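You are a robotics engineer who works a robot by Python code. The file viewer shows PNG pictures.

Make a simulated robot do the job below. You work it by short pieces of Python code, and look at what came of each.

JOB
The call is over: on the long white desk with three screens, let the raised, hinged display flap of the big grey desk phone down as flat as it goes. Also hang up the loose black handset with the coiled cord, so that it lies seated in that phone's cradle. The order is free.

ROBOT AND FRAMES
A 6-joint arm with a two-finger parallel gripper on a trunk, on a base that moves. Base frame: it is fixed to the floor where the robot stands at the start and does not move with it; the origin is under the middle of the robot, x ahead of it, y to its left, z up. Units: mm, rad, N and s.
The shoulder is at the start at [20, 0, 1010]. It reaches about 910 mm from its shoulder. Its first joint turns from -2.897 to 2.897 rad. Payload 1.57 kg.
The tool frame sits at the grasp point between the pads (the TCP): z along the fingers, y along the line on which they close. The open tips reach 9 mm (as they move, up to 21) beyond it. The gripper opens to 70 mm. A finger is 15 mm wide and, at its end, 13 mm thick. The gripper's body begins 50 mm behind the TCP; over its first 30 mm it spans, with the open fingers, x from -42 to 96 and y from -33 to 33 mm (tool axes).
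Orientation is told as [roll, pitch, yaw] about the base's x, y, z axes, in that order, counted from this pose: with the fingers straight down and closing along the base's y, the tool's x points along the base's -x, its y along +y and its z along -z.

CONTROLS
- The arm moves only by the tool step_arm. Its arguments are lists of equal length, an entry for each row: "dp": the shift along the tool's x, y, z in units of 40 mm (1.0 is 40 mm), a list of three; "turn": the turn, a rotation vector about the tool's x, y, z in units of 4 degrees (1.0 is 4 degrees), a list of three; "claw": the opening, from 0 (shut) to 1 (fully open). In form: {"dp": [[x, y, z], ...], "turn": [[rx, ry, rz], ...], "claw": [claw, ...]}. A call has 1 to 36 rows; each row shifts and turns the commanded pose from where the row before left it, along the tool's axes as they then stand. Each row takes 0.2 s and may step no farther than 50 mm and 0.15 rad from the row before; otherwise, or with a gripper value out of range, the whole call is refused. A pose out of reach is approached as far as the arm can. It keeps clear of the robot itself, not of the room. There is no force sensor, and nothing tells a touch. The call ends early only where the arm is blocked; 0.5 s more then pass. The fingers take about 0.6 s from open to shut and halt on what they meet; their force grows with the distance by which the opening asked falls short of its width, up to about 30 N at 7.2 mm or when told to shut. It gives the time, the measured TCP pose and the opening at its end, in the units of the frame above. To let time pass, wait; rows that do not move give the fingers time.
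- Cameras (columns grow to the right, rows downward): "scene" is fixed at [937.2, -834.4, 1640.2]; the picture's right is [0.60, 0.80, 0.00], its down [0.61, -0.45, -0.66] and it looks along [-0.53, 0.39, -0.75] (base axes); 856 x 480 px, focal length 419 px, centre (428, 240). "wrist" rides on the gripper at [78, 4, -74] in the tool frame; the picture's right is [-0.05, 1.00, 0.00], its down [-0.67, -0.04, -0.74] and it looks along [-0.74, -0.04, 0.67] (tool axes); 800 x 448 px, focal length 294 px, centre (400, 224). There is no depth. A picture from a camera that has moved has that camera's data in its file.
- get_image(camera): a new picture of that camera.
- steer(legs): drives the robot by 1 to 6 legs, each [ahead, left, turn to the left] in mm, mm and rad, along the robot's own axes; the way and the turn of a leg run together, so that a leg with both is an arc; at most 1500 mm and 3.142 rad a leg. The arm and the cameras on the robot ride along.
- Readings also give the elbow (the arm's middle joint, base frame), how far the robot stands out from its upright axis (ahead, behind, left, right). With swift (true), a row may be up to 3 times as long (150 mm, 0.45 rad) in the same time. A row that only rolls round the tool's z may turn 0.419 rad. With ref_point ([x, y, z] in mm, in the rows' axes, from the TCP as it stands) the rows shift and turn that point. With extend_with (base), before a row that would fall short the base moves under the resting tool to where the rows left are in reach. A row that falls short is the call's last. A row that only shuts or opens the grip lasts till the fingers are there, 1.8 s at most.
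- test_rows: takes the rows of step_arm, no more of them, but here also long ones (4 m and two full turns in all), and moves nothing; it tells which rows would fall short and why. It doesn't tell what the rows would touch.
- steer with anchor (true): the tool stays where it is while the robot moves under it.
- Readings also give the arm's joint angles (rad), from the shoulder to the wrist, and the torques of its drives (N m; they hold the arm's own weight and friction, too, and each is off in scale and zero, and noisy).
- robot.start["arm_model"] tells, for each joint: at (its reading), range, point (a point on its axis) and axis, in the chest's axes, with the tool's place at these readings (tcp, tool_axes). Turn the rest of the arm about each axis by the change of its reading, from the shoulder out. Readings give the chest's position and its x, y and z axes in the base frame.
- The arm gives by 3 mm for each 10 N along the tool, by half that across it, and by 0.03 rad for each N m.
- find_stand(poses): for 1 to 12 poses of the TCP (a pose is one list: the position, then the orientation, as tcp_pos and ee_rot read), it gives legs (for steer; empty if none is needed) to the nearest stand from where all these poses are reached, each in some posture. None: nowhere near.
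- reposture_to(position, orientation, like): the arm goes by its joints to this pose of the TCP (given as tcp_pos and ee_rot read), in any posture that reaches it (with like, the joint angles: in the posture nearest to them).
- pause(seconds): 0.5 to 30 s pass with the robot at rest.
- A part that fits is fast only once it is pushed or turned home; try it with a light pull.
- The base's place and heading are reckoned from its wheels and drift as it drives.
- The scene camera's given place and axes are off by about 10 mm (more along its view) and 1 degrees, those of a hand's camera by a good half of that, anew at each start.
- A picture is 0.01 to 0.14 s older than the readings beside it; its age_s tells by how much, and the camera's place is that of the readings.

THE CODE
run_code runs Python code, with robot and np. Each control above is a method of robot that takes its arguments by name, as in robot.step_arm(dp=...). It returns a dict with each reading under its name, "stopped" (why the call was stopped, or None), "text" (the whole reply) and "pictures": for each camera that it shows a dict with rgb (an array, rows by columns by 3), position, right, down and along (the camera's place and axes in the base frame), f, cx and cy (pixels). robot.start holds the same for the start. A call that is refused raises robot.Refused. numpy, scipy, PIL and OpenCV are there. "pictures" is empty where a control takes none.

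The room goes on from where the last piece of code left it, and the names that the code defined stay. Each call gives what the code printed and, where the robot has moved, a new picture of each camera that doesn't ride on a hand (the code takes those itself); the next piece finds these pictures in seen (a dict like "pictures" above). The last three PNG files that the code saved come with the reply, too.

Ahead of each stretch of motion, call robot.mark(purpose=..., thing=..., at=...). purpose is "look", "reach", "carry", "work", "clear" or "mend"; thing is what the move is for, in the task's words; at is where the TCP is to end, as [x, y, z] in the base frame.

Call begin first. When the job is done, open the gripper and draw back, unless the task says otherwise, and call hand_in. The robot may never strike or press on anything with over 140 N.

Request:
begin()

```text
The code runs in /workdir/runs/start0.
clock: 0.0
tcp_pos: [173.5, -361.5, 1056.2]
ee_rot: [0.002, 0.0, 0.0]
gripper_width: 69.7
joint angles: [1.169, 0.045, 0.0, 1.976, 0.0, 1.121, -1.169]
joint torques: [0.15, -10.37, 1.57, -9.43, 0.09, 0.15, -0.26]
elbow: [40.1, -48.4, 1372.0]
robot x, y, heading: [0.3, -1.6, 0.003]
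stands out: [351.0, 373.0, 330.0, 416.0]
chest position: [0.6, -1.0, 1010.0]
chest axes: [[1.0, 0.0, -0.0004], [0.0, 1.0, 0.0004], [0.0004, -0.0004, 1.0]]
at 0 s; pictures: scene
```

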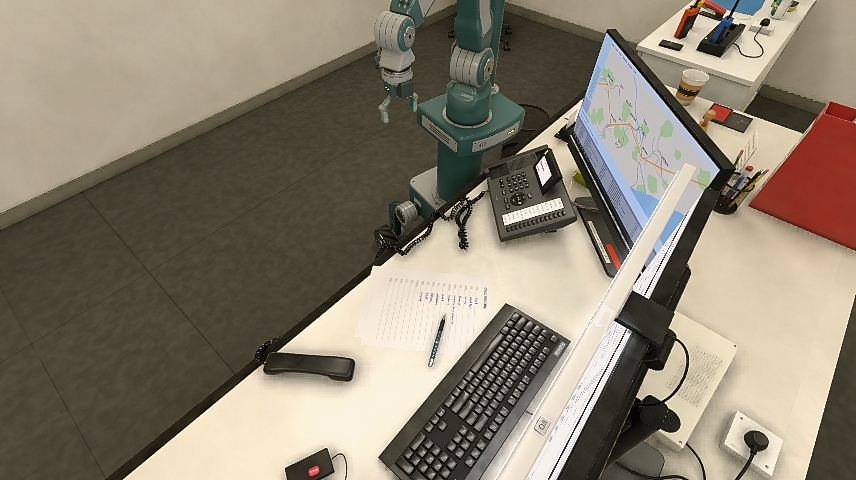

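```python
import numpy as np, cv2, json
from PIL import Image
print({k:v for k,v in robot.start.items() if k not in('pictures',)})
sc=robot.get_image(camera='scene'); wr=robot.get_image(camera='wrist')
print(sc.keys())
for r in (sc,wr):
    for k,p in r['pictures'].items():
        print(k,{a:b for a,b in p.items() if a!='rgb'})
S0=sc['pictures']['scene']; W0=wr['pictures']['wrist']
Image.fromarray(W0['rgb']).save('w0.png')
Image.fromarray(S0['rgb']).save('s0.png')
def crop(p,box,s,name):
    im=Image.fromarray(p['rgb']).crop(box); im=im.resize((im.width*s,im.height*s),Image.BICUBIC); im.save(name)
crop(S0,(430,120,620,280),6,'c1.png')
crop(S0,(230,180,500,420),4,'c2.png')
```

```text
{'stopped': None, 'text': 'clock: 0.0\ntcp_pos: [173.5, -361.5, 1056.2]\nee_rot: [0.002, 0.0, 0.0]\ngripper_width: 69.7\njoint angles: [1.169, 0.045, 0.0, 1.976, 0.0, 1.121, -1.169]\njoint torques: [0.15, -10.37, 1.57, -9.43, 0.09, 0.15, -0.26]\nelbow: [40.1, -48.4, 1372.0]\nrobot x, y, heading: [0.3, -1.6, 0.003]\nstands out: [351.0, 373.0, 330.0, 416.0]\nchest position: [0.6, -1.0, 1010.0]\nchest axes: [[1.0, 0.0, -0.0004], [0.0, 1.0, 0.0004], [0.0004, -0.0004, 1.0]]', 'clock': 0.0, 'tcp_pos': [173.5, -361.5, 1056.2], 'ee_rot': [0.002, 0.0, 0.0], 'gripper_width': 69.7, 'joint angles': [1.169, 0.045, 0.0, 1.976, 0.0, 1.121, -1.169], 'joint torques': [0.15, -10.37, 1.57, -9.43, 0.09, 0.15, -0.26], 'elbow': [40.1, -48.4, 1372.0], 'robot x, y, heading': [0.3, -1.6, 0.003], 'stands out': [351.0, 373.0, 330.0, 416.0], 'chest position': [0.6, -1.0, 1010.0], 'chest axes': [[1.0, 0.0, -0.0004], [0.0, 1.0, 0.0004], [0.0004, -0.0004, 1.0]], 'arm_model': {'at': [1.16885, 0.04503, 0.0, 1.97589, -0.00017, 1.1205, -1.16867], 'range': [[-2.86234, 2.86234], [-1.46608, 2.05949], [0.0, 0.0], [0.03491, 2.56563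], [-2.86234, 2.86234], [-2.00713, 2.00713], [-3.00197, 3.00197]], 'point': [[19.7, 0.4, -166.4], [19.6, 0.4, 1.1], [21.5, -4.0, 109.7], [40.7, -49.4, 361.2], [87.5, -159.5, 345.7], [173.2, -361.2, 240.0], [173.3, -361.2, 170.0]], 'axis': [[0.0004, -0.0004, -1.0], [0.9203, 0.3912, 0.0002], [0.0, 0.0, 0.0], [0.9203, 0.3912, 0.0002], [0.3524, -0.8289, -0.4345], [0.9203, 0.3913, 0.0001], [0.0004, -0.0007, -1.0]], 'slides': [False, False, False, False, False, False, False], 'tcp': [173.3, -361.3, 48.9], 'tool_axes': [[-1.0, 0.0, -0.0004], [0.0, 1.0, -0.0007], [0.0004, -0.0007, -1.0]]}}
dict_keys(['stopped', 'text', 'taken', 'pictures'])
scene {'position': array([ 937.2, -834.4, 1640.2]), 'right': array([0.5954, 0.8035, 0.    ]), 'down': array([ 0.6055, -0.4487, -0.6573]), 'along': array([-0.5281,  0.3913, -0.7536]), 'f': 419.1, 'cx': 428.0, 'cy': 240.0, 'age_s': 0.075}
wrist {'position': array([  97.1, -358.4, 1130.6]), 'right': array([ 5.430e-02,  9.985e-01, -1.000e-04]), 'down': array([ 0.6661, -0.0361,  0.745 ]), 'along': array([ 0.7439, -0.0405, -0.6671]), 'f': 294.1, 'cx': 400.0, 'cy': 224.0, 'age_s': 0.045}
at 0 s; pictures: s0.png, c1.png, c2.png
```

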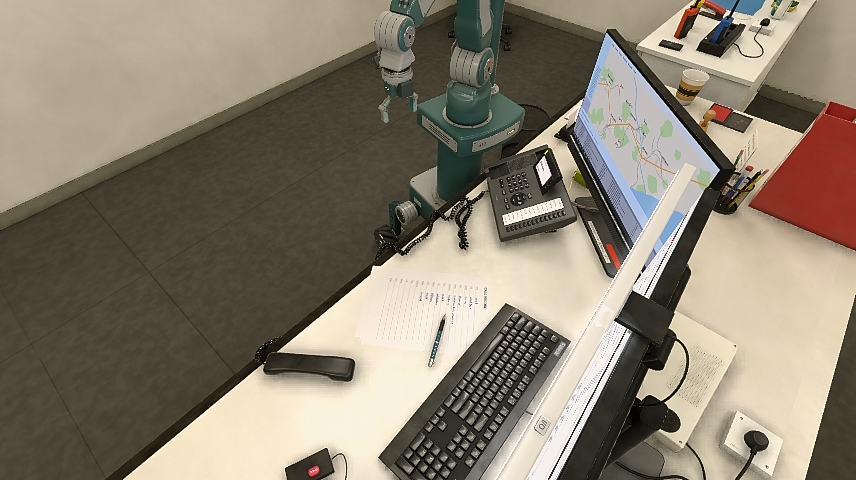

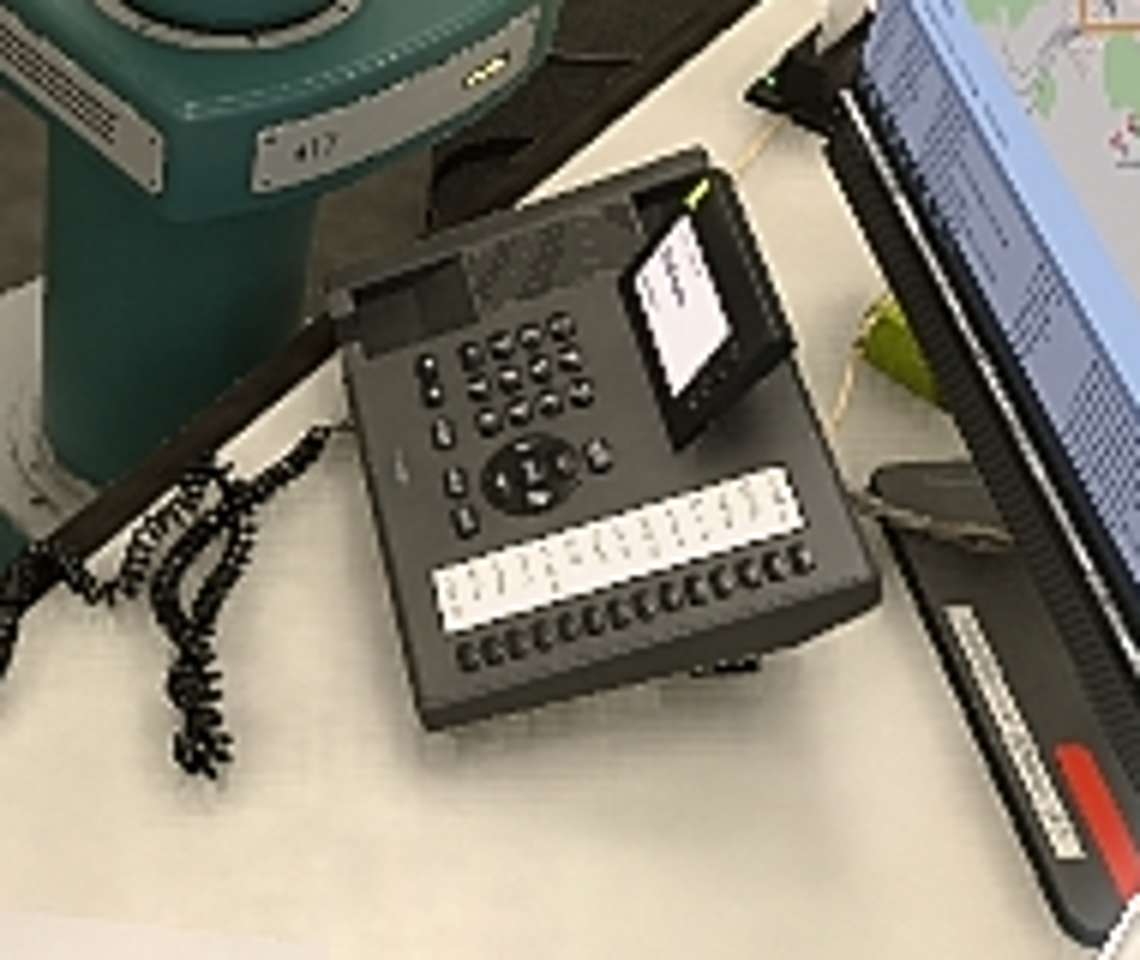

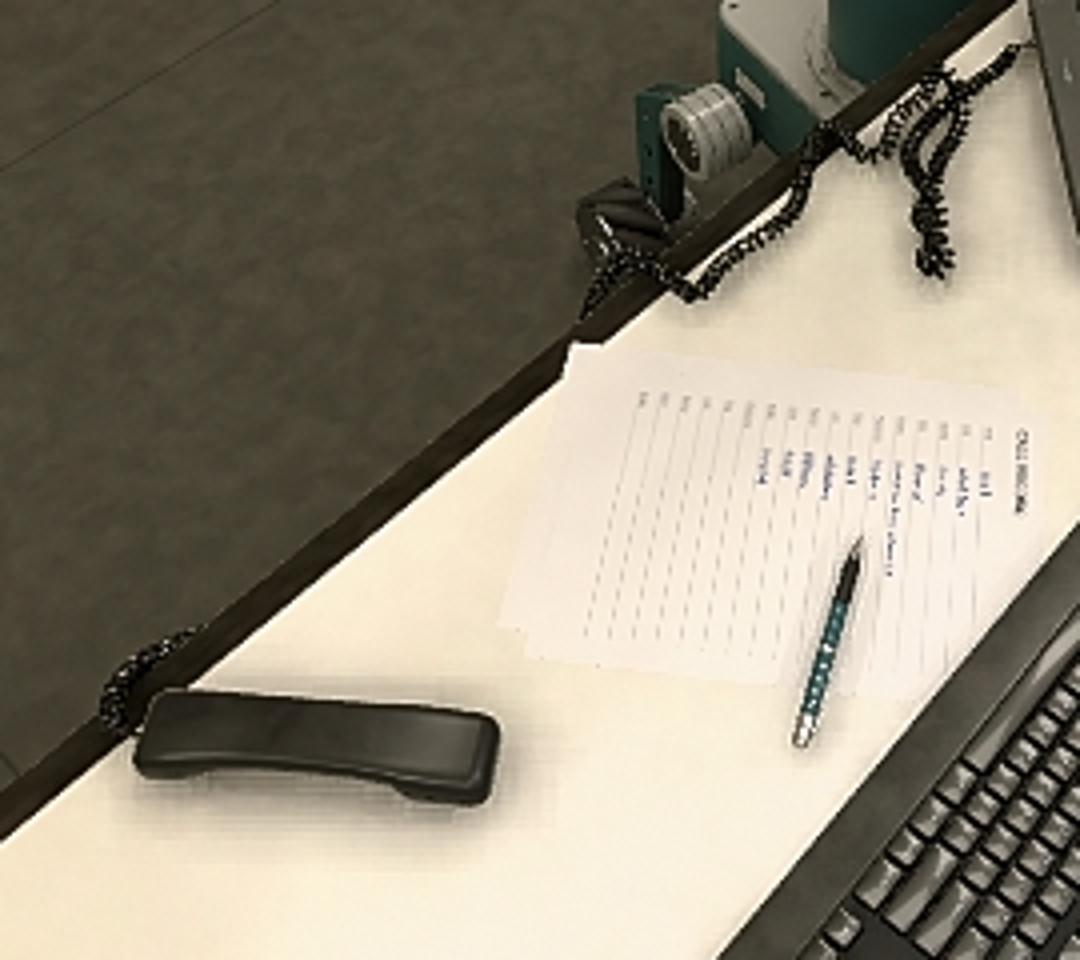

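View /workdir/runs/start0/w0.png

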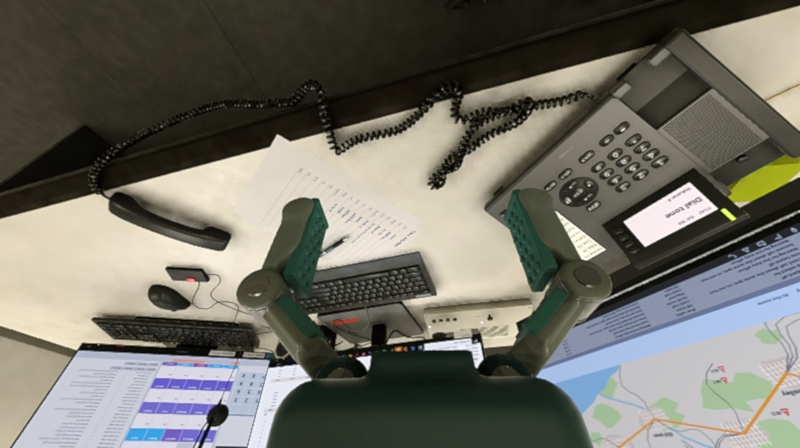

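```python
def ray(p,u,v):
    d=p['along']+p['right']*(u-p['cx'])/p['f']+p['down']*(v-p['cy'])/p['f']
    return np.array(p['position'],float), d/np.linalg.norm(d)
def proj(p,X):
    d=np.atleast_2d(np.array(X,float))-p['position']
    z=d@p['along']
    return np.c_[p['cx']+p['f']*(d@p['right'])/z, p['cy']+p['f']*(d@p['down'])/z]
def onz(p,u,v,z):
    o,d=ray(p,u,v); return o+d*(z-o[2])/d[2]
def tri(obs):
    A=np.zeros((3,3));b=np.zeros(3)
    rs=[ray(*o) for o in obs]
    for o,d in rs:
        M=np.eye(3)-np.outer(d,d);A+=M;b+=M@o
    X=np.linalg.solve(A,b)
    return X,[round(float(np.linalg.norm(np.cross(X-o,d))),1) for o,d in rs]
def crop(p,box,s,name,gam=1.0,grid=10,pts=None):
    a=p['rgb'] if isinstance(p,dict) else p
    a=(255*(a/255.0)**gam).astype(np.uint8)
    im=np.array(Image.fromarray(a).crop(box).resize(((box[2]-box[0])*s,(box[3]-box[1])*s),Image.BICUBIC))
    im=np.ascontiguousarray(im)
    if grid:
        for x in range((box[0]//grid+1)*grid,box[2],grid):
            X=int((x-box[0]+0.5)*s); cv2.line(im,(X,0),(X,8),(255,0,0),1)
            if (x//grid)%2==0: cv2.putText(im,str(x),(X-12,20),0,0.4,(255,0,0),1)
        for y in range((box[1]//grid+1)*grid,box[3],grid):
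            Y=int((y-box[1]+0.5)*s); cv2.line(im,(0,Y),(8,Y),(255,0,0),1)
            if (y//grid)%2==0: cv2.putText(im,str(y),(10,Y+4),0,0.4,(255,0,0),1)
    if pts is not None:
        for u,v in pts:
            cv2.circle(im,(int((u-box[0]+0.5)*s),int((v-box[1]+0.5)*s)),3,(255,0,255),-1)
    Image.fromarray(im).save(name)
crop(W0,(470,10,800,310),4,'c1.png',0.7)
crop(W0,(70,110,370,320),4,'c2.png',0.7)
crop(S0,(470,130,600,255),9,'c3.png',0.6)
```

```text
at 0 s; pictures: c1.png, c2.png, c3.png
```

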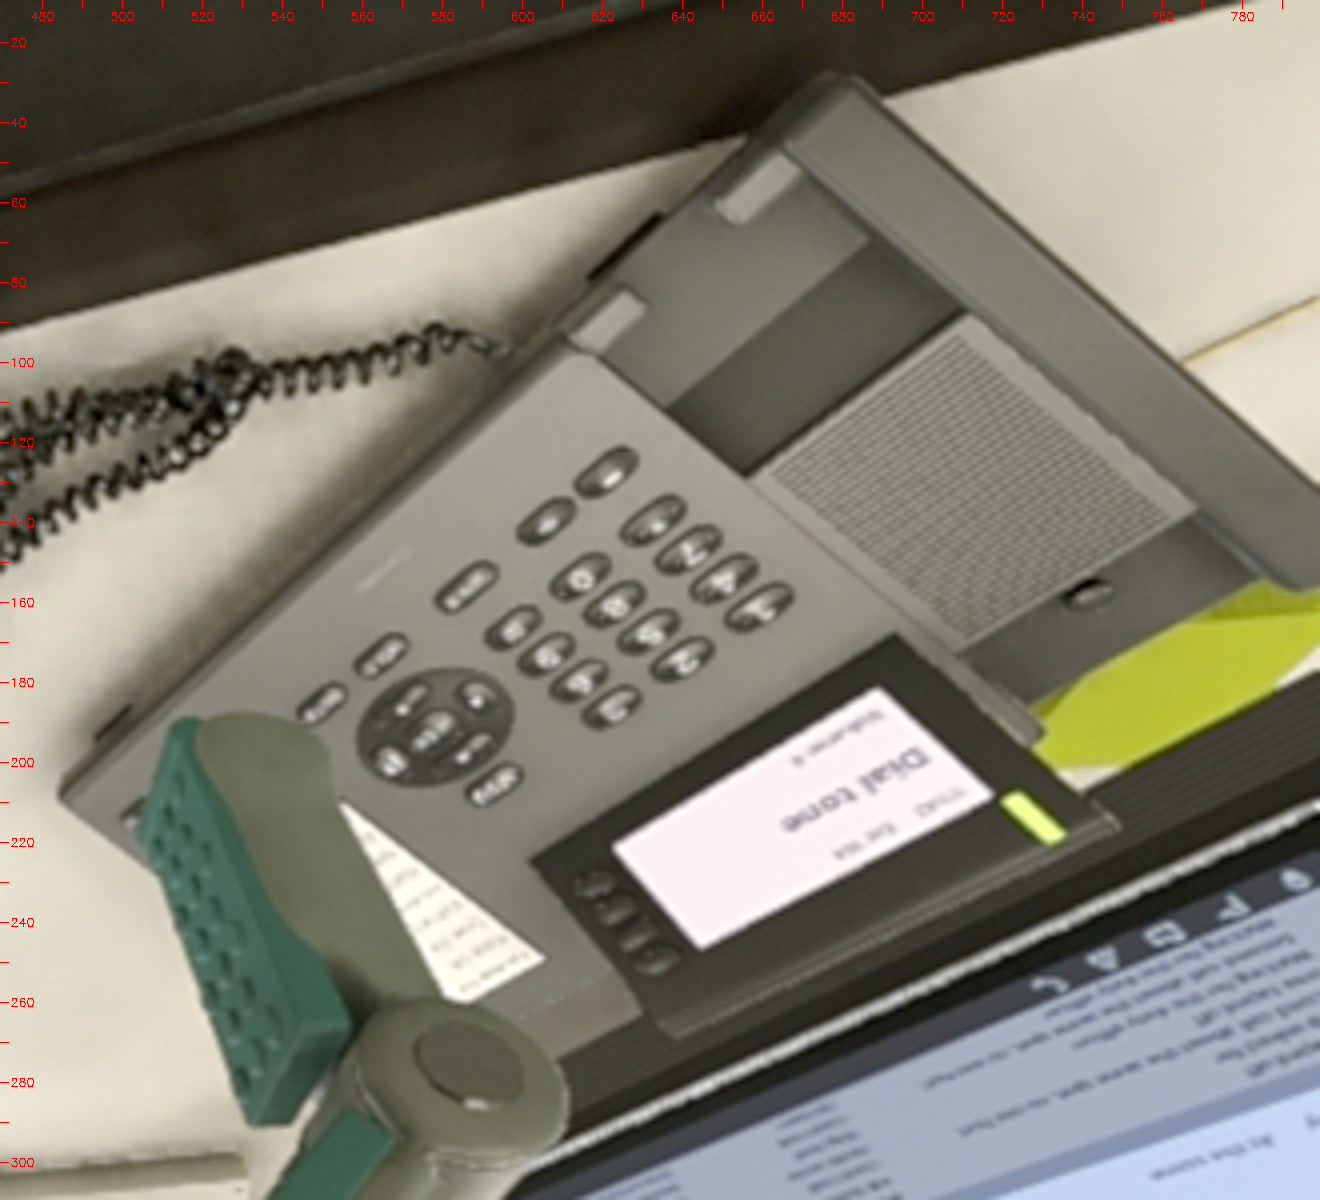

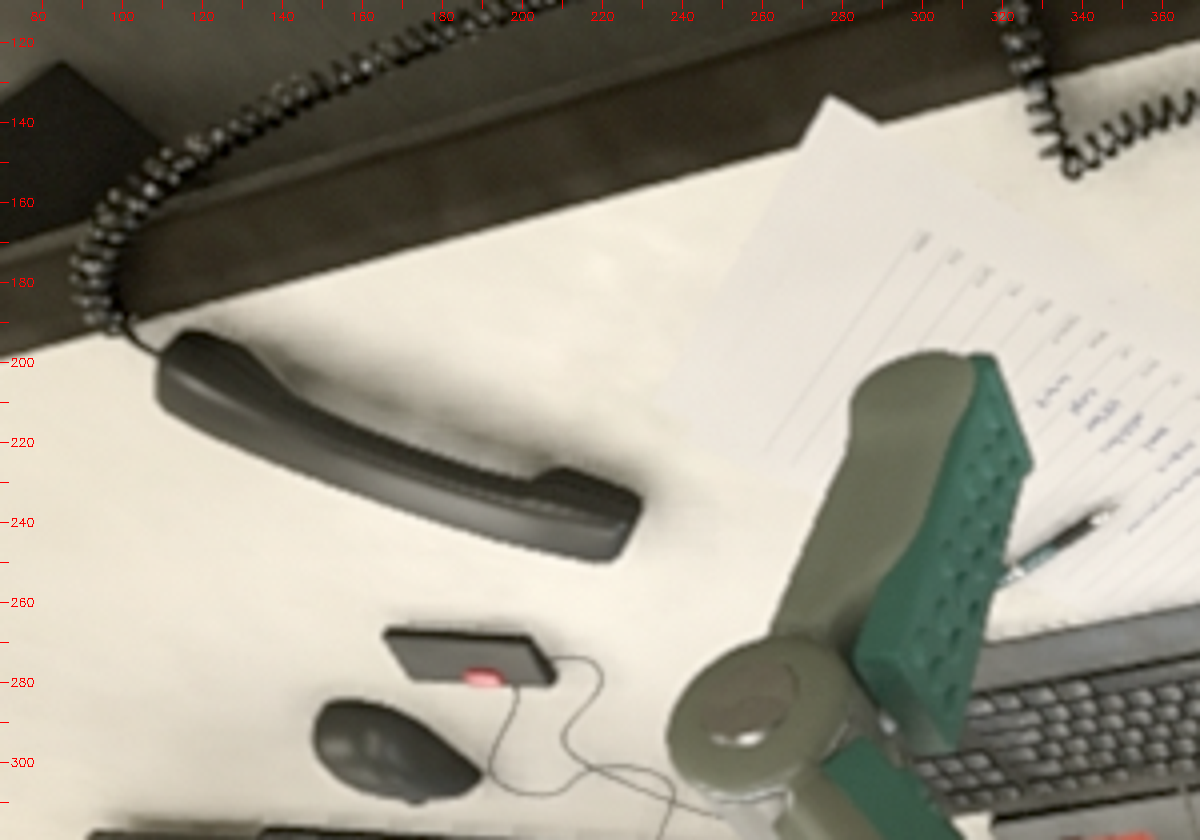

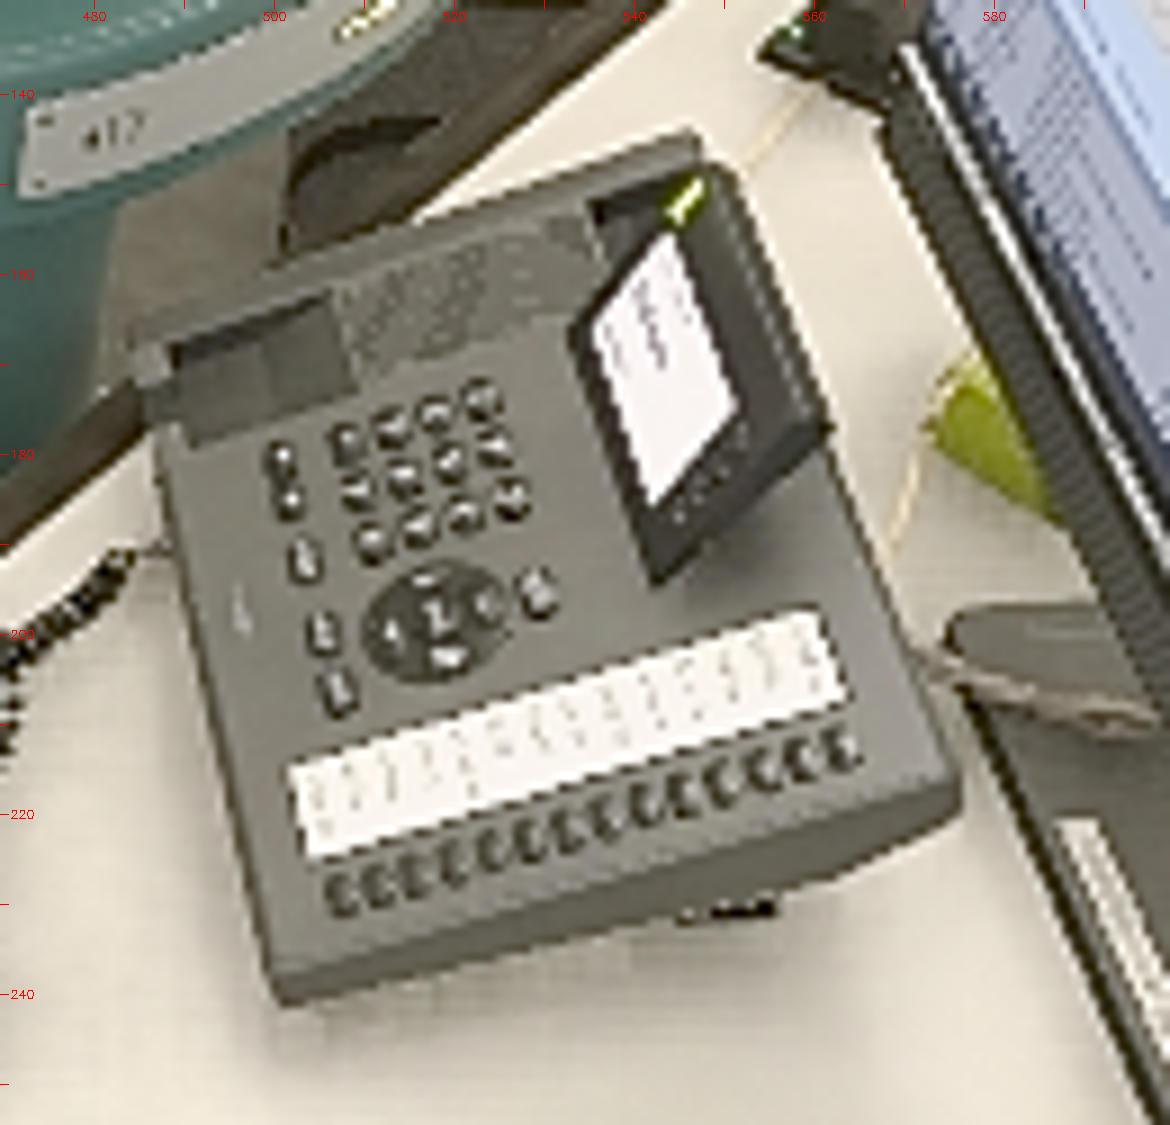

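```python
def cc(b,s): return lambda x,y:(b[0]+x/s-0.5,b[1]+y/s-0.5)
w=cc((470,10),4); s=cc((470,130),9); w2=cc((70,110),4); s2=cc((230,180),4)
M={'dLR':(w(612,846),s(652,507)),'dLL':(w(880,686),s(592,320)),'dUL':(w(993,795),s(670,235)),'dUR':(w(702,949),s(738,407)),
'fLR':(w(529,861),s(655,588)),'fLL':(w(896,632),s(568,335)),'fUR':(w(668,1035),s(832,430)),'fUL':(w(1120,825),s(735,172)),'led':(w(1033,817),s(686,200)),
'k*':(w(653,520),s(345,443)),'k1':(w(760,607),s(483,400)),'k3':(w(612,708),s(511,498)),'k#':(w(513,628),s(372,543)),'ok':(w(435,727),s(437,615)),
'strip':(w(545,958),s(812,610)),'cFR':(w(62,795),s(275,980)),'cFL':(w(835,75),s(130,335)),
'spkLL':(w(965,312),s(333,290)),'spkLR':(w(748,476),s(358,392)),'spkUL':(w(1197,512),s(585,205)),
'paper':(w2(828,96),s2(572,343)),'pen':(w2(1118,507),s2(862,535)),'red':(w2(482,678),(314,471))}
P0={}
for k,(a,b) in M.items():
    X,e=tri([(W0,*a),(S0,*b)]);P0[k]=X;print(k,X.round(1),e)
```

```text
dLR [418.5 -58.9 855.8] [5.6, 5.6]
dLL [347.4 -13.6 858.5] [7.9, 7.9]
dUL [358.8   1.6 893.7] [6.5, 6.5]
dUR [428.6 -43.3 894.3] [5.7, 5.7]
fLR [437.5 -74.4 845. ] [5.3, 5.3]
fLL [336.9  -9.1 845. ] [6.4, 6.4]
fUR [461.4 -43.3 907.2] [6.2, 6.2]
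fUL [359.2  27.4 906.7] [6.5, 6.5]
led [358.2   6.  904. ] [7.4, 7.4]
k* [311.2 -80.6 818.3] [6.4, 6.4]
k1 [334.6 -43.6 833.2] [6.6, 6.6]
k3 [373.8 -69.9 833.4] [5.8, 5.8]
k# [ 350.7 -105.7  817.4] [5.5, 5.5]
ok [ 390.3 -116.9  821.6] [5.8, 5.8]
strip [480.5 -55.5 857.8] [4.8, 4.8]
cFR [ 451.  -234.1  786.7] [2.7, 2.7]
cFL [202.4 -76.2 789.5] [7.8, 7.8]
spkLL [251.4 -29.5 818. ] [7.5, 7.5]
spkLR [296.6 -61.3 819.9] [6.9, 6.9]
spkUL [295.6  40.9 849.2] [6.7, 6.7]
paper [ 307.7 -546.1  762. ] [3.5, 3.5]
pen [ 535.9 -484.   763.6] [1.7, 1.7]
red [ 663.7 -886.9  769.3] [7.1, 7.1]
at 0 s; pictures: none, as the robot has not moved
```

```python
crop(S0,(540,10,760,300),4,'c1.png',0.7)
crop(W0,(0,0,800,448),2,'c2.png',0.45,grid=20)
crop(S0,(340,0,600,300),4,'c3.png',0.5)
for nm,uv in dict(cordend=(266,360),earend=(353,366)).items(): print(nm,onz(S0,*uv,790).round())
for uv in [(105,480),(250,363),(372,266),(480,181),(560,117)]: print('edge',onz(S0,*uv,757).round())
for uv in [(0,192),(200,135),(400,83),(600,30)]: print('edgeW',onz(W0,*uv,757).round())
```

```text
cordend [ 409. -878.  790.]
earend [ 533. -734.  790.]
edge [  437. -1213.   757.]
edge [ 374. -911.  757.]
edge [ 303. -550.  757.]
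edge [216. -94. 757.]
edge [121. 388. 757.]
edgeW [  396. -1055.   757.]
edgeW [ 309. -655.  757.]
edgeW [ 252. -367.  757.]
edgeW [ 207. -145.  757.]
at 0 s; pictures: c1.png, c2.png, c3.png
```

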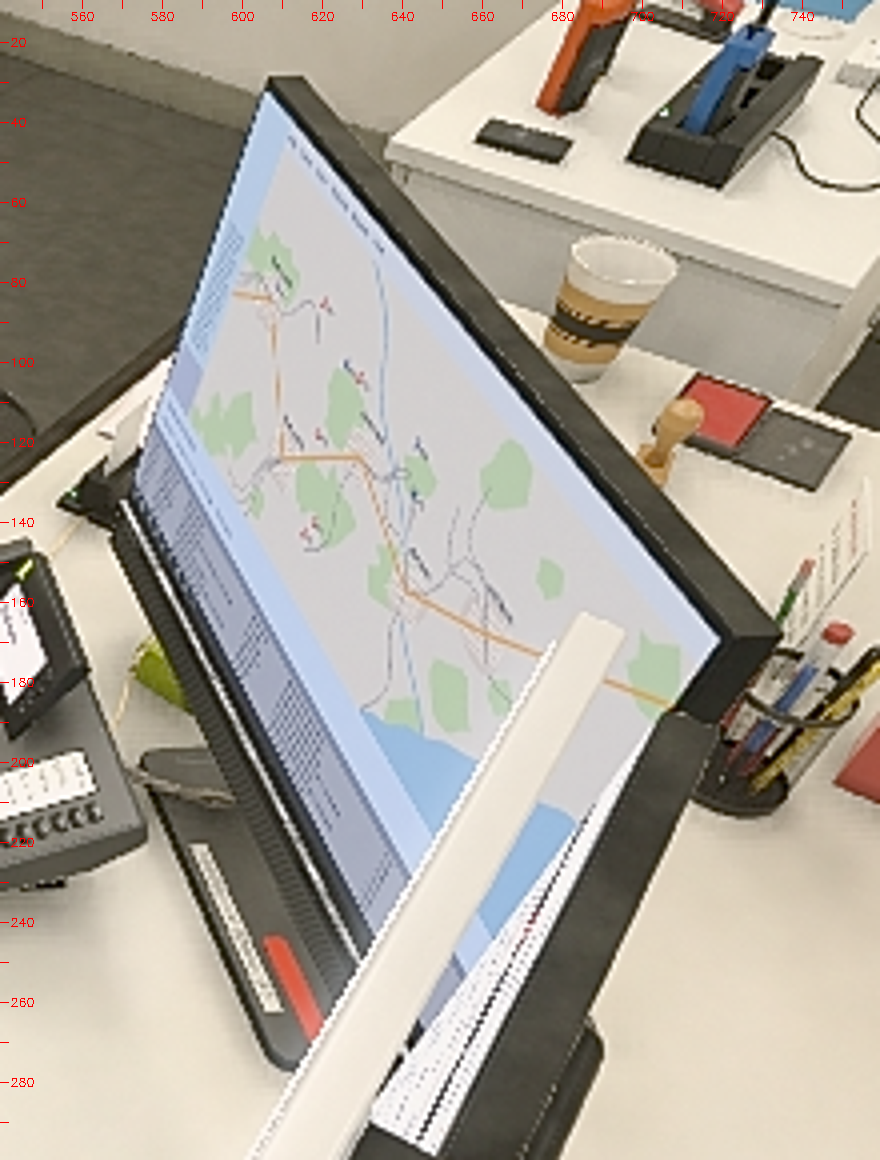

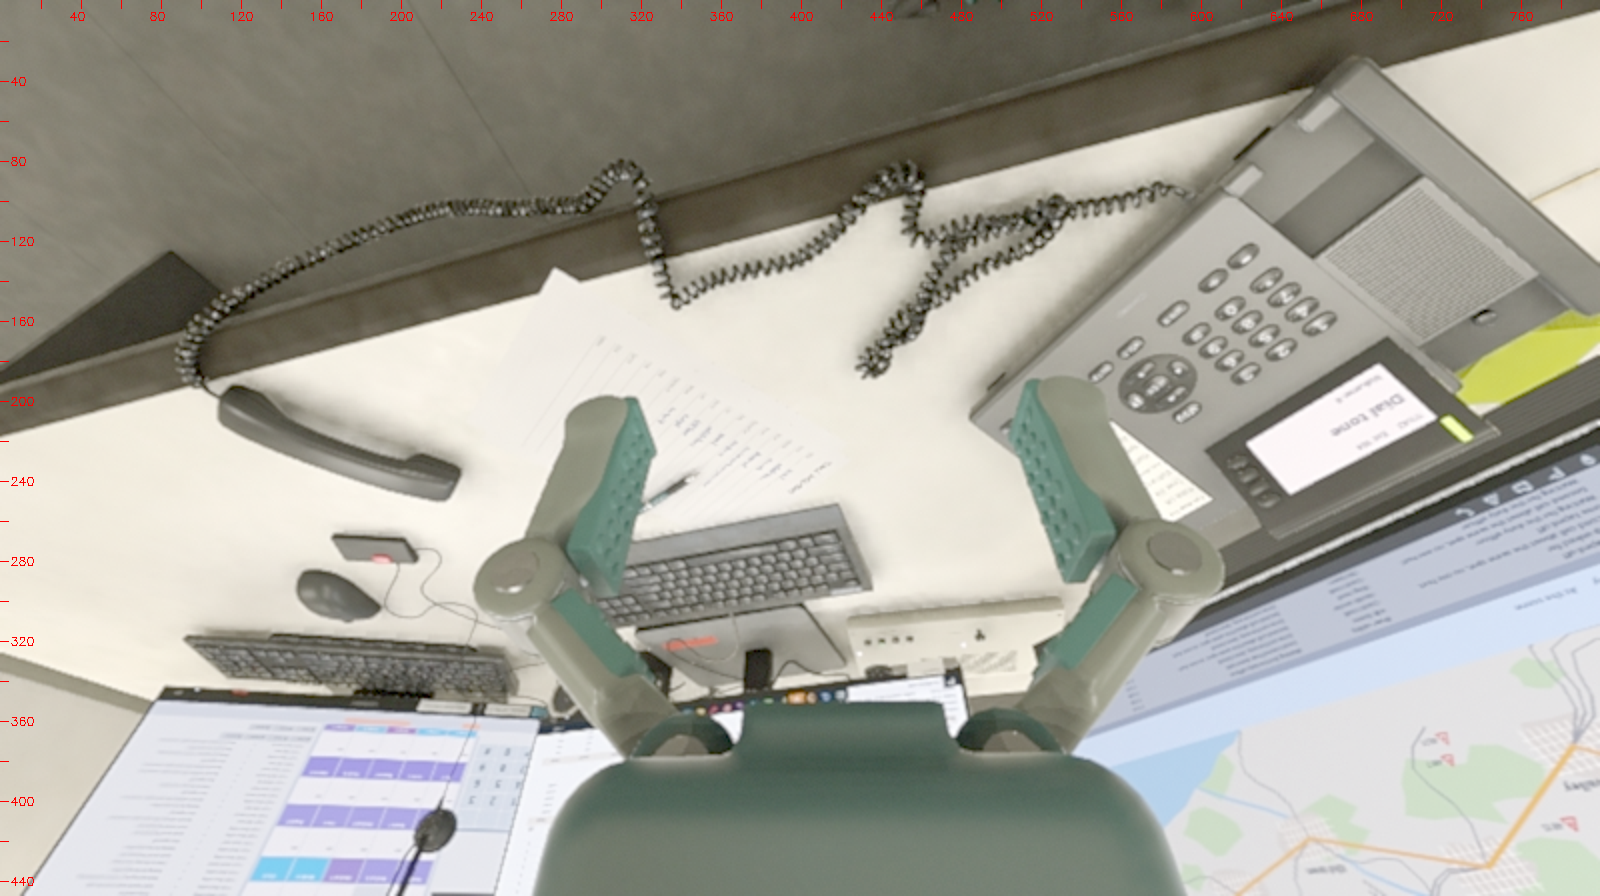

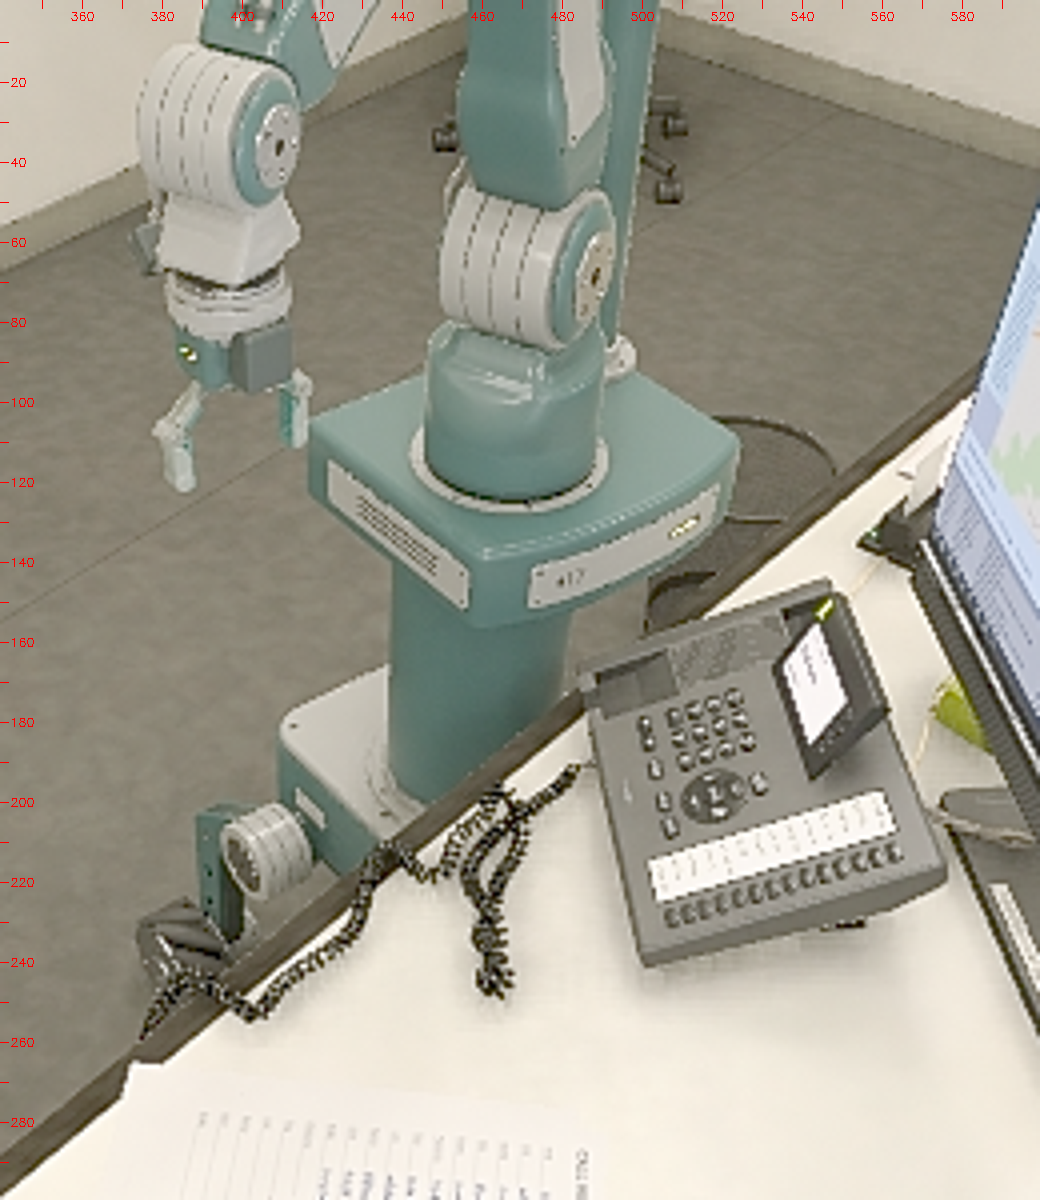

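```python
mon=[]
for a,b in [((787,371),(610,124)),((745,433),(629,124)),((654,419),(641,157)),((618,365),(630,187))]:
    X,e=tri([(W0,*a),(S0,*b)]);mon.append(X);print(X.round(),e)
mon=np.array(mon);c=mon.mean(0);n=np.linalg.svd(mon-c)[2][2];print(n)
def onplane(p,u,v,c,n):
    o,d=ray(p,u,v);return o+d*((c-o)@n)/(d@n)
for uv in [(607,32),(720,169),(573,133),(568,143),(632,250)]: print(onplane(S0,*uv,c,n).round())
from scipy.spatial.transform import Rotation as Ro
R0=np.diag([-1.,1,-1])
def Rof(rpy): return Ro.from_euler('xyz',rpy).as_matrix()@R0
def rpyof(R): return Ro.from_matrix(R@R0.T).as_euler('xyz')
poses=[[470,-806,780,0,0,0.86],[470,-806,900,0,0,0.86],[290,-25,850,0,-0.35,1.0],[290,-25,960,0,-0.35,1.0],[410,-10,910,0,-0.35,1.0]]
print(robot.find_stand(poses=poses)['text'])
print(Rof([0,-0.35,1.0]).round(2))
```

```text
[ 482.   67. 1037.] [6.4, 6.4]
[ 544.   30. 1086.] [4.6, 4.6]
[ 620.  -17. 1061.] [4.8, 4.8]
[629. -26. 985.] [5.0, 5.0]
[-0.52349749 -0.85147237  0.03074377]
[ 341.  159. 1197.]
[ 786. -115. 1190.]
[339. 150. 905.]
[330. 154. 862.]
[720. -85. 893.]
legs: [[75.0, -375.0, 0.0]]
[[-0.51 -0.84  0.19]
 [-0.79  0.54  0.29]
 [-0.34  0.   -0.94]]
at 0 s; pictures: scene
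```

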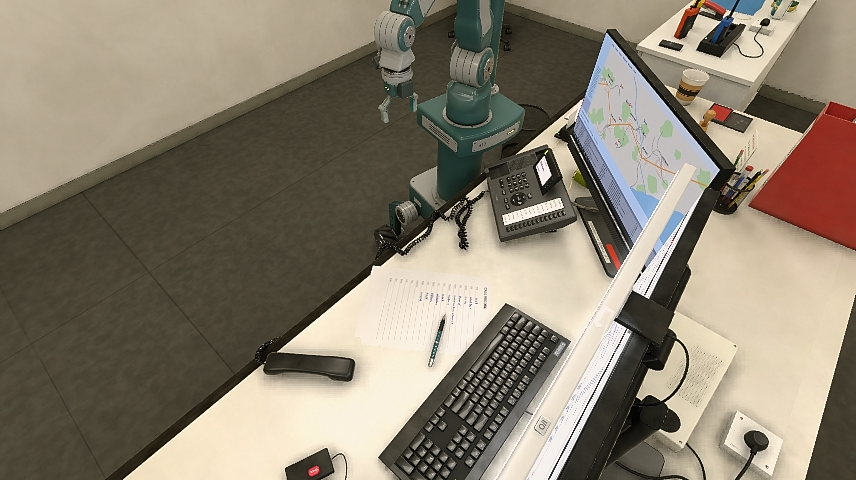

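```python
from scipy.spatial.transform import Slerp
from scipy.interpolate import CubicSpline
print('dark thing',onz(W0,85,126,0).round(), 'foot',onz(S0,550,230.5,757).round())
cmd={'p':np.array(robot.start['tcp_pos']),'R':Rof([0,0,0]),'c':1.0}
last=robot.start
def rows_from(poses,claws):
    p,R=cmd['p'].copy(),cmd['R'].copy();dp=[];tn=[]
    for q,Q in poses:
        dp.append((R.T@(q-p)/40).tolist()); tn.append((Ro.from_matrix(R.T@Q).as_rotvec()/np.radians(4)).tolist()); p,R=q,Q
    return dict(dp=dp,turn=tn,claw=[float(c) for c in claws])
def plan(wps,step=40,rstep=0.12,claw=None,ease=True,nmin=2):
    # smooth path through the waypoints [(pos,R),...]
    P=[cmd['p']]+[np.array(w[0],float) for w in wps]; Rs=[cmd['R']]+[w[1] for w in wps]
    L=[max(np.linalg.norm(P[i+1]-P[i])/step,Ro.from_matrix(Rs[i].T@Rs[i+1]).magnitude()/rstep,1e-3) for i in range(len(wps))]
    t=np.r_[0,np.cumsum(L)]
    f=CubicSpline(t,np.array(P),bc_type='natural'); sl=Slerp(t,Ro.from_matrix(np.array(Rs)))
    n=max(nmin,int(np.ceil(t[-1]))+(1 if ease else 0))
    wt=np.ones(n)
    if ease and n>=3: wt[0]=wt[-1]=0.5
    ts=np.minimum(np.cumsum(wt)/wt.sum()*t[-1],t[-1])
    poses=[(f(x),sl(x).as_matrix()) for x in ts]
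    c1=cmd['c'] if claw is None else claw
    return poses,[c1]*n
def run(poses,claws,test=False):
    global last
    r=rows_from(poses,claws)
    if test:
        print(robot.test_rows(**r)['text']);return
    last=robot.step_arm(**r)
    cmd['p'],cmd['R'],cmd['c']=poses[-1][0].copy(),poses[-1][1].copy(),claws[-1]
    print('stopped',last['stopped'],'t',last['clock'],'tcp',last['tcp_pos'],last['ee_rot'],'w',last['gripper_width'],'| err',(np.array(last['tcp_pos'])-cmd['p']).round(1))
    print(' q',last['joint angles'],'tau',last['joint torques'])
    return last
PICS={}
def snap(name):
    p=robot.get_image(camera='wrist')['pictures']['wrist'];p['tcp']=np.array(last['tcp_pos']);p['R']=Rof(last['ee_rot']);PICS[name]=p
    Image.fromarray(p['rgb']).save(name+'.png');return p
W0['tcp']=np.array(robot.start['tcp_pos']);W0['R']=Rof(robot.start['ee_rot']);PICS['w0']=W0
run(*plan([([245,-225,1020],Rof([0,0,0.7])),([320,-120,985],Rof([0,0,1.0])),([375,-60,945],Rof([0,-0.45,1.0])),([415,-5,880],Rof([0,-0.45,1.0]))]),test=True)
robot.mark(purpose='reach',thing='display flap of the desk phone',at=[375,-60,945])
run(*plan([([245,-225,1020],Rof([0,0,0.8]))]))
snap('w1')
```

```text
dark thing [  670. -1715.     0.] foot [497. -75. 757.]
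every row is in reach
stopped None t 2.7 tcp [242.4, -224.7, 1020.6] [0.002, -0.002, 0.802] w 69.7 | err [-2.6  0.3  0.6]
 q [0.791, -0.119, 0.0, 2.26, 0.002, 1.002, -1.593] tau [0.41, -7.21, 1.47, -8.87, 0.13, 0.22, -0.29]
at 3 s; pictures: scene, w1.png
```

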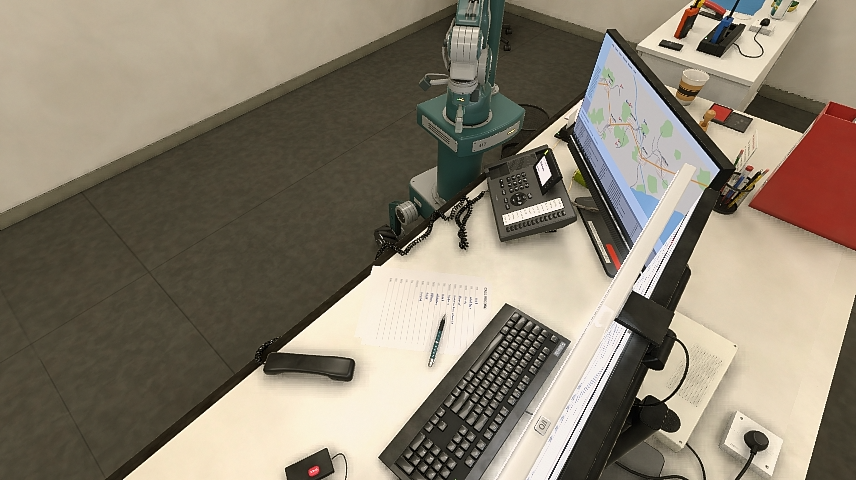

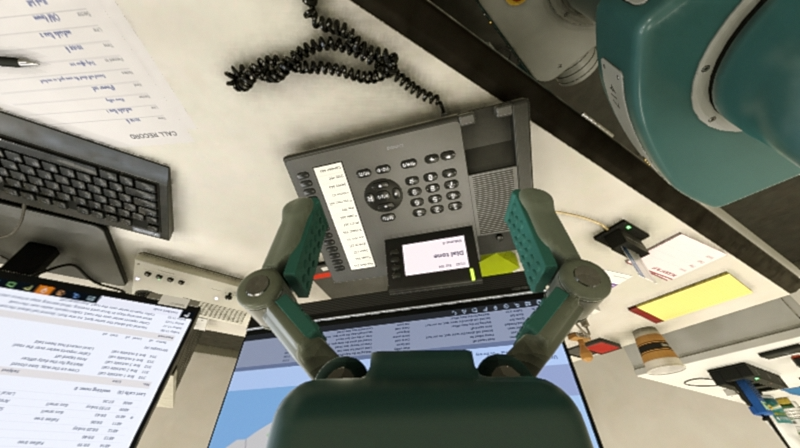

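```python
run(*plan([([292,-115,970],Rof([0,0,1.0]))]))
snap('w2')
crop(PICS['w1'],(270,85,550,305),5,'c1.png',0.7)
```

```text
stopped None t 4.3 tcp [293.4, -113.6, 971.6] [-0.003, 0.004, 0.998] w 69.7 | err [1.4 1.4 1.6]
 q [0.396, -0.094, 0.0, 2.396, -0.003, 0.84, -1.393] tau [0.43, -6.62, 1.43, -8.39, 0.03, 0.08, -0.26]
at 4 s; pictures: scene, w2.png, c1.png
```

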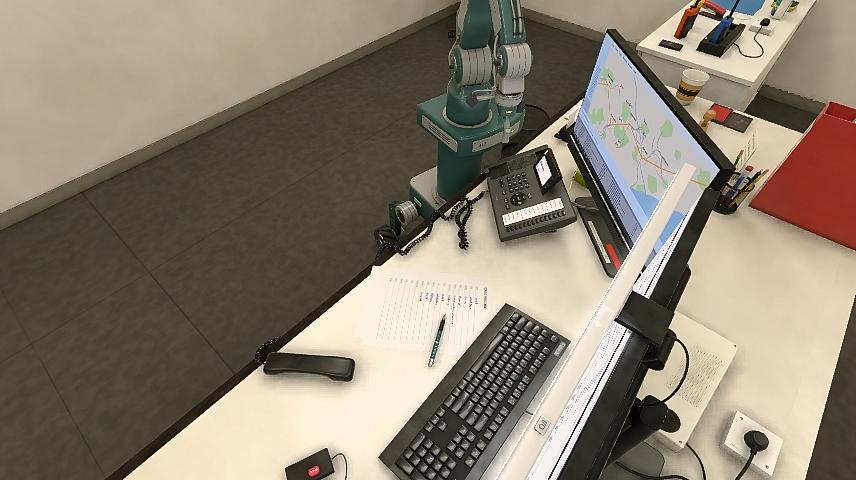

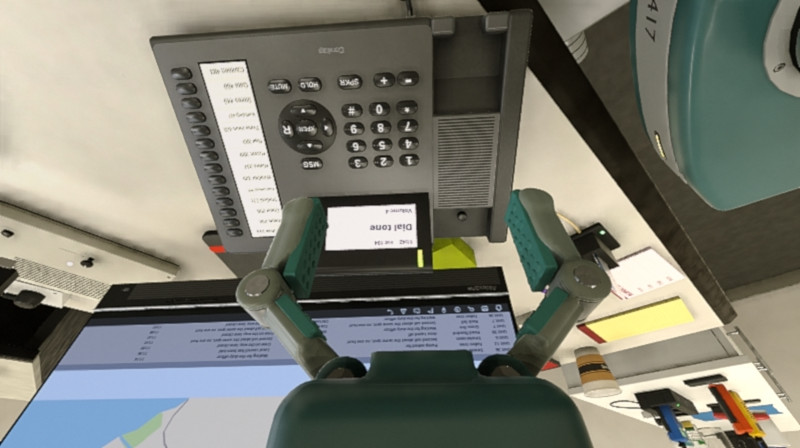

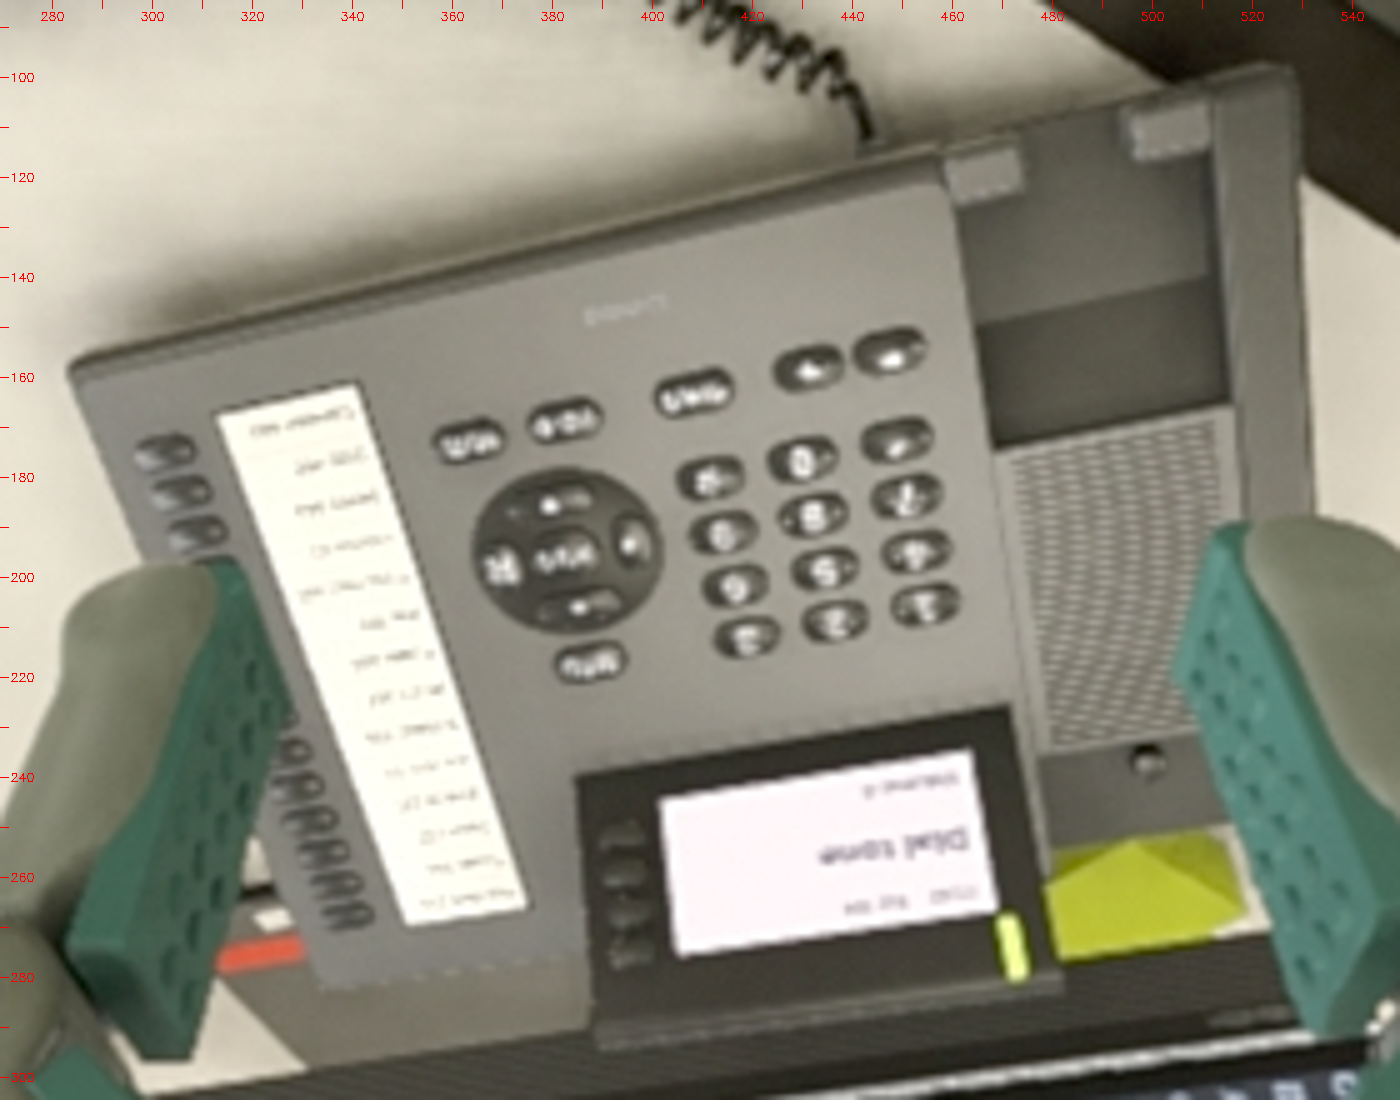

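```python
W1=PICS['w1'];W2=PICS['w2']
crop(W2,(400,0,560,260),5,'c1.png',0.6)
crop(W2,(140,10,450,290),4,'c2.png',0.6)
crop(W2,(300,170,520,290),6,'c3.png',0.5)
for k,p in PICS.items():
    print(k,p['R'].T@(p['position']-p['tcp']),p['R'].T@p['along'],p['R'].T@p['right'],p['age_s'])
```

```text
w0 [ 76.4         3.2487937 -74.3936512] [-0.7439     -0.04183412  0.66701767] [-0.0543     0.9984978  0.002097 ] 0.045
w1 [ 77.0772896    4.47168341 -74.24550812] [-0.74299207 -0.04000262  0.66810865] [-5.42069643e-02  9.98523880e-01 -3.94545287e-04] 0.035
w2 [ 78.04577498   4.84923913 -72.20326785] [-0.74430916 -0.03815352  0.66684557] [-0.05280443  0.99860408 -0.00180702] 0.022
at 4 s; pictures: c1.png, c2.png, c3.png
```

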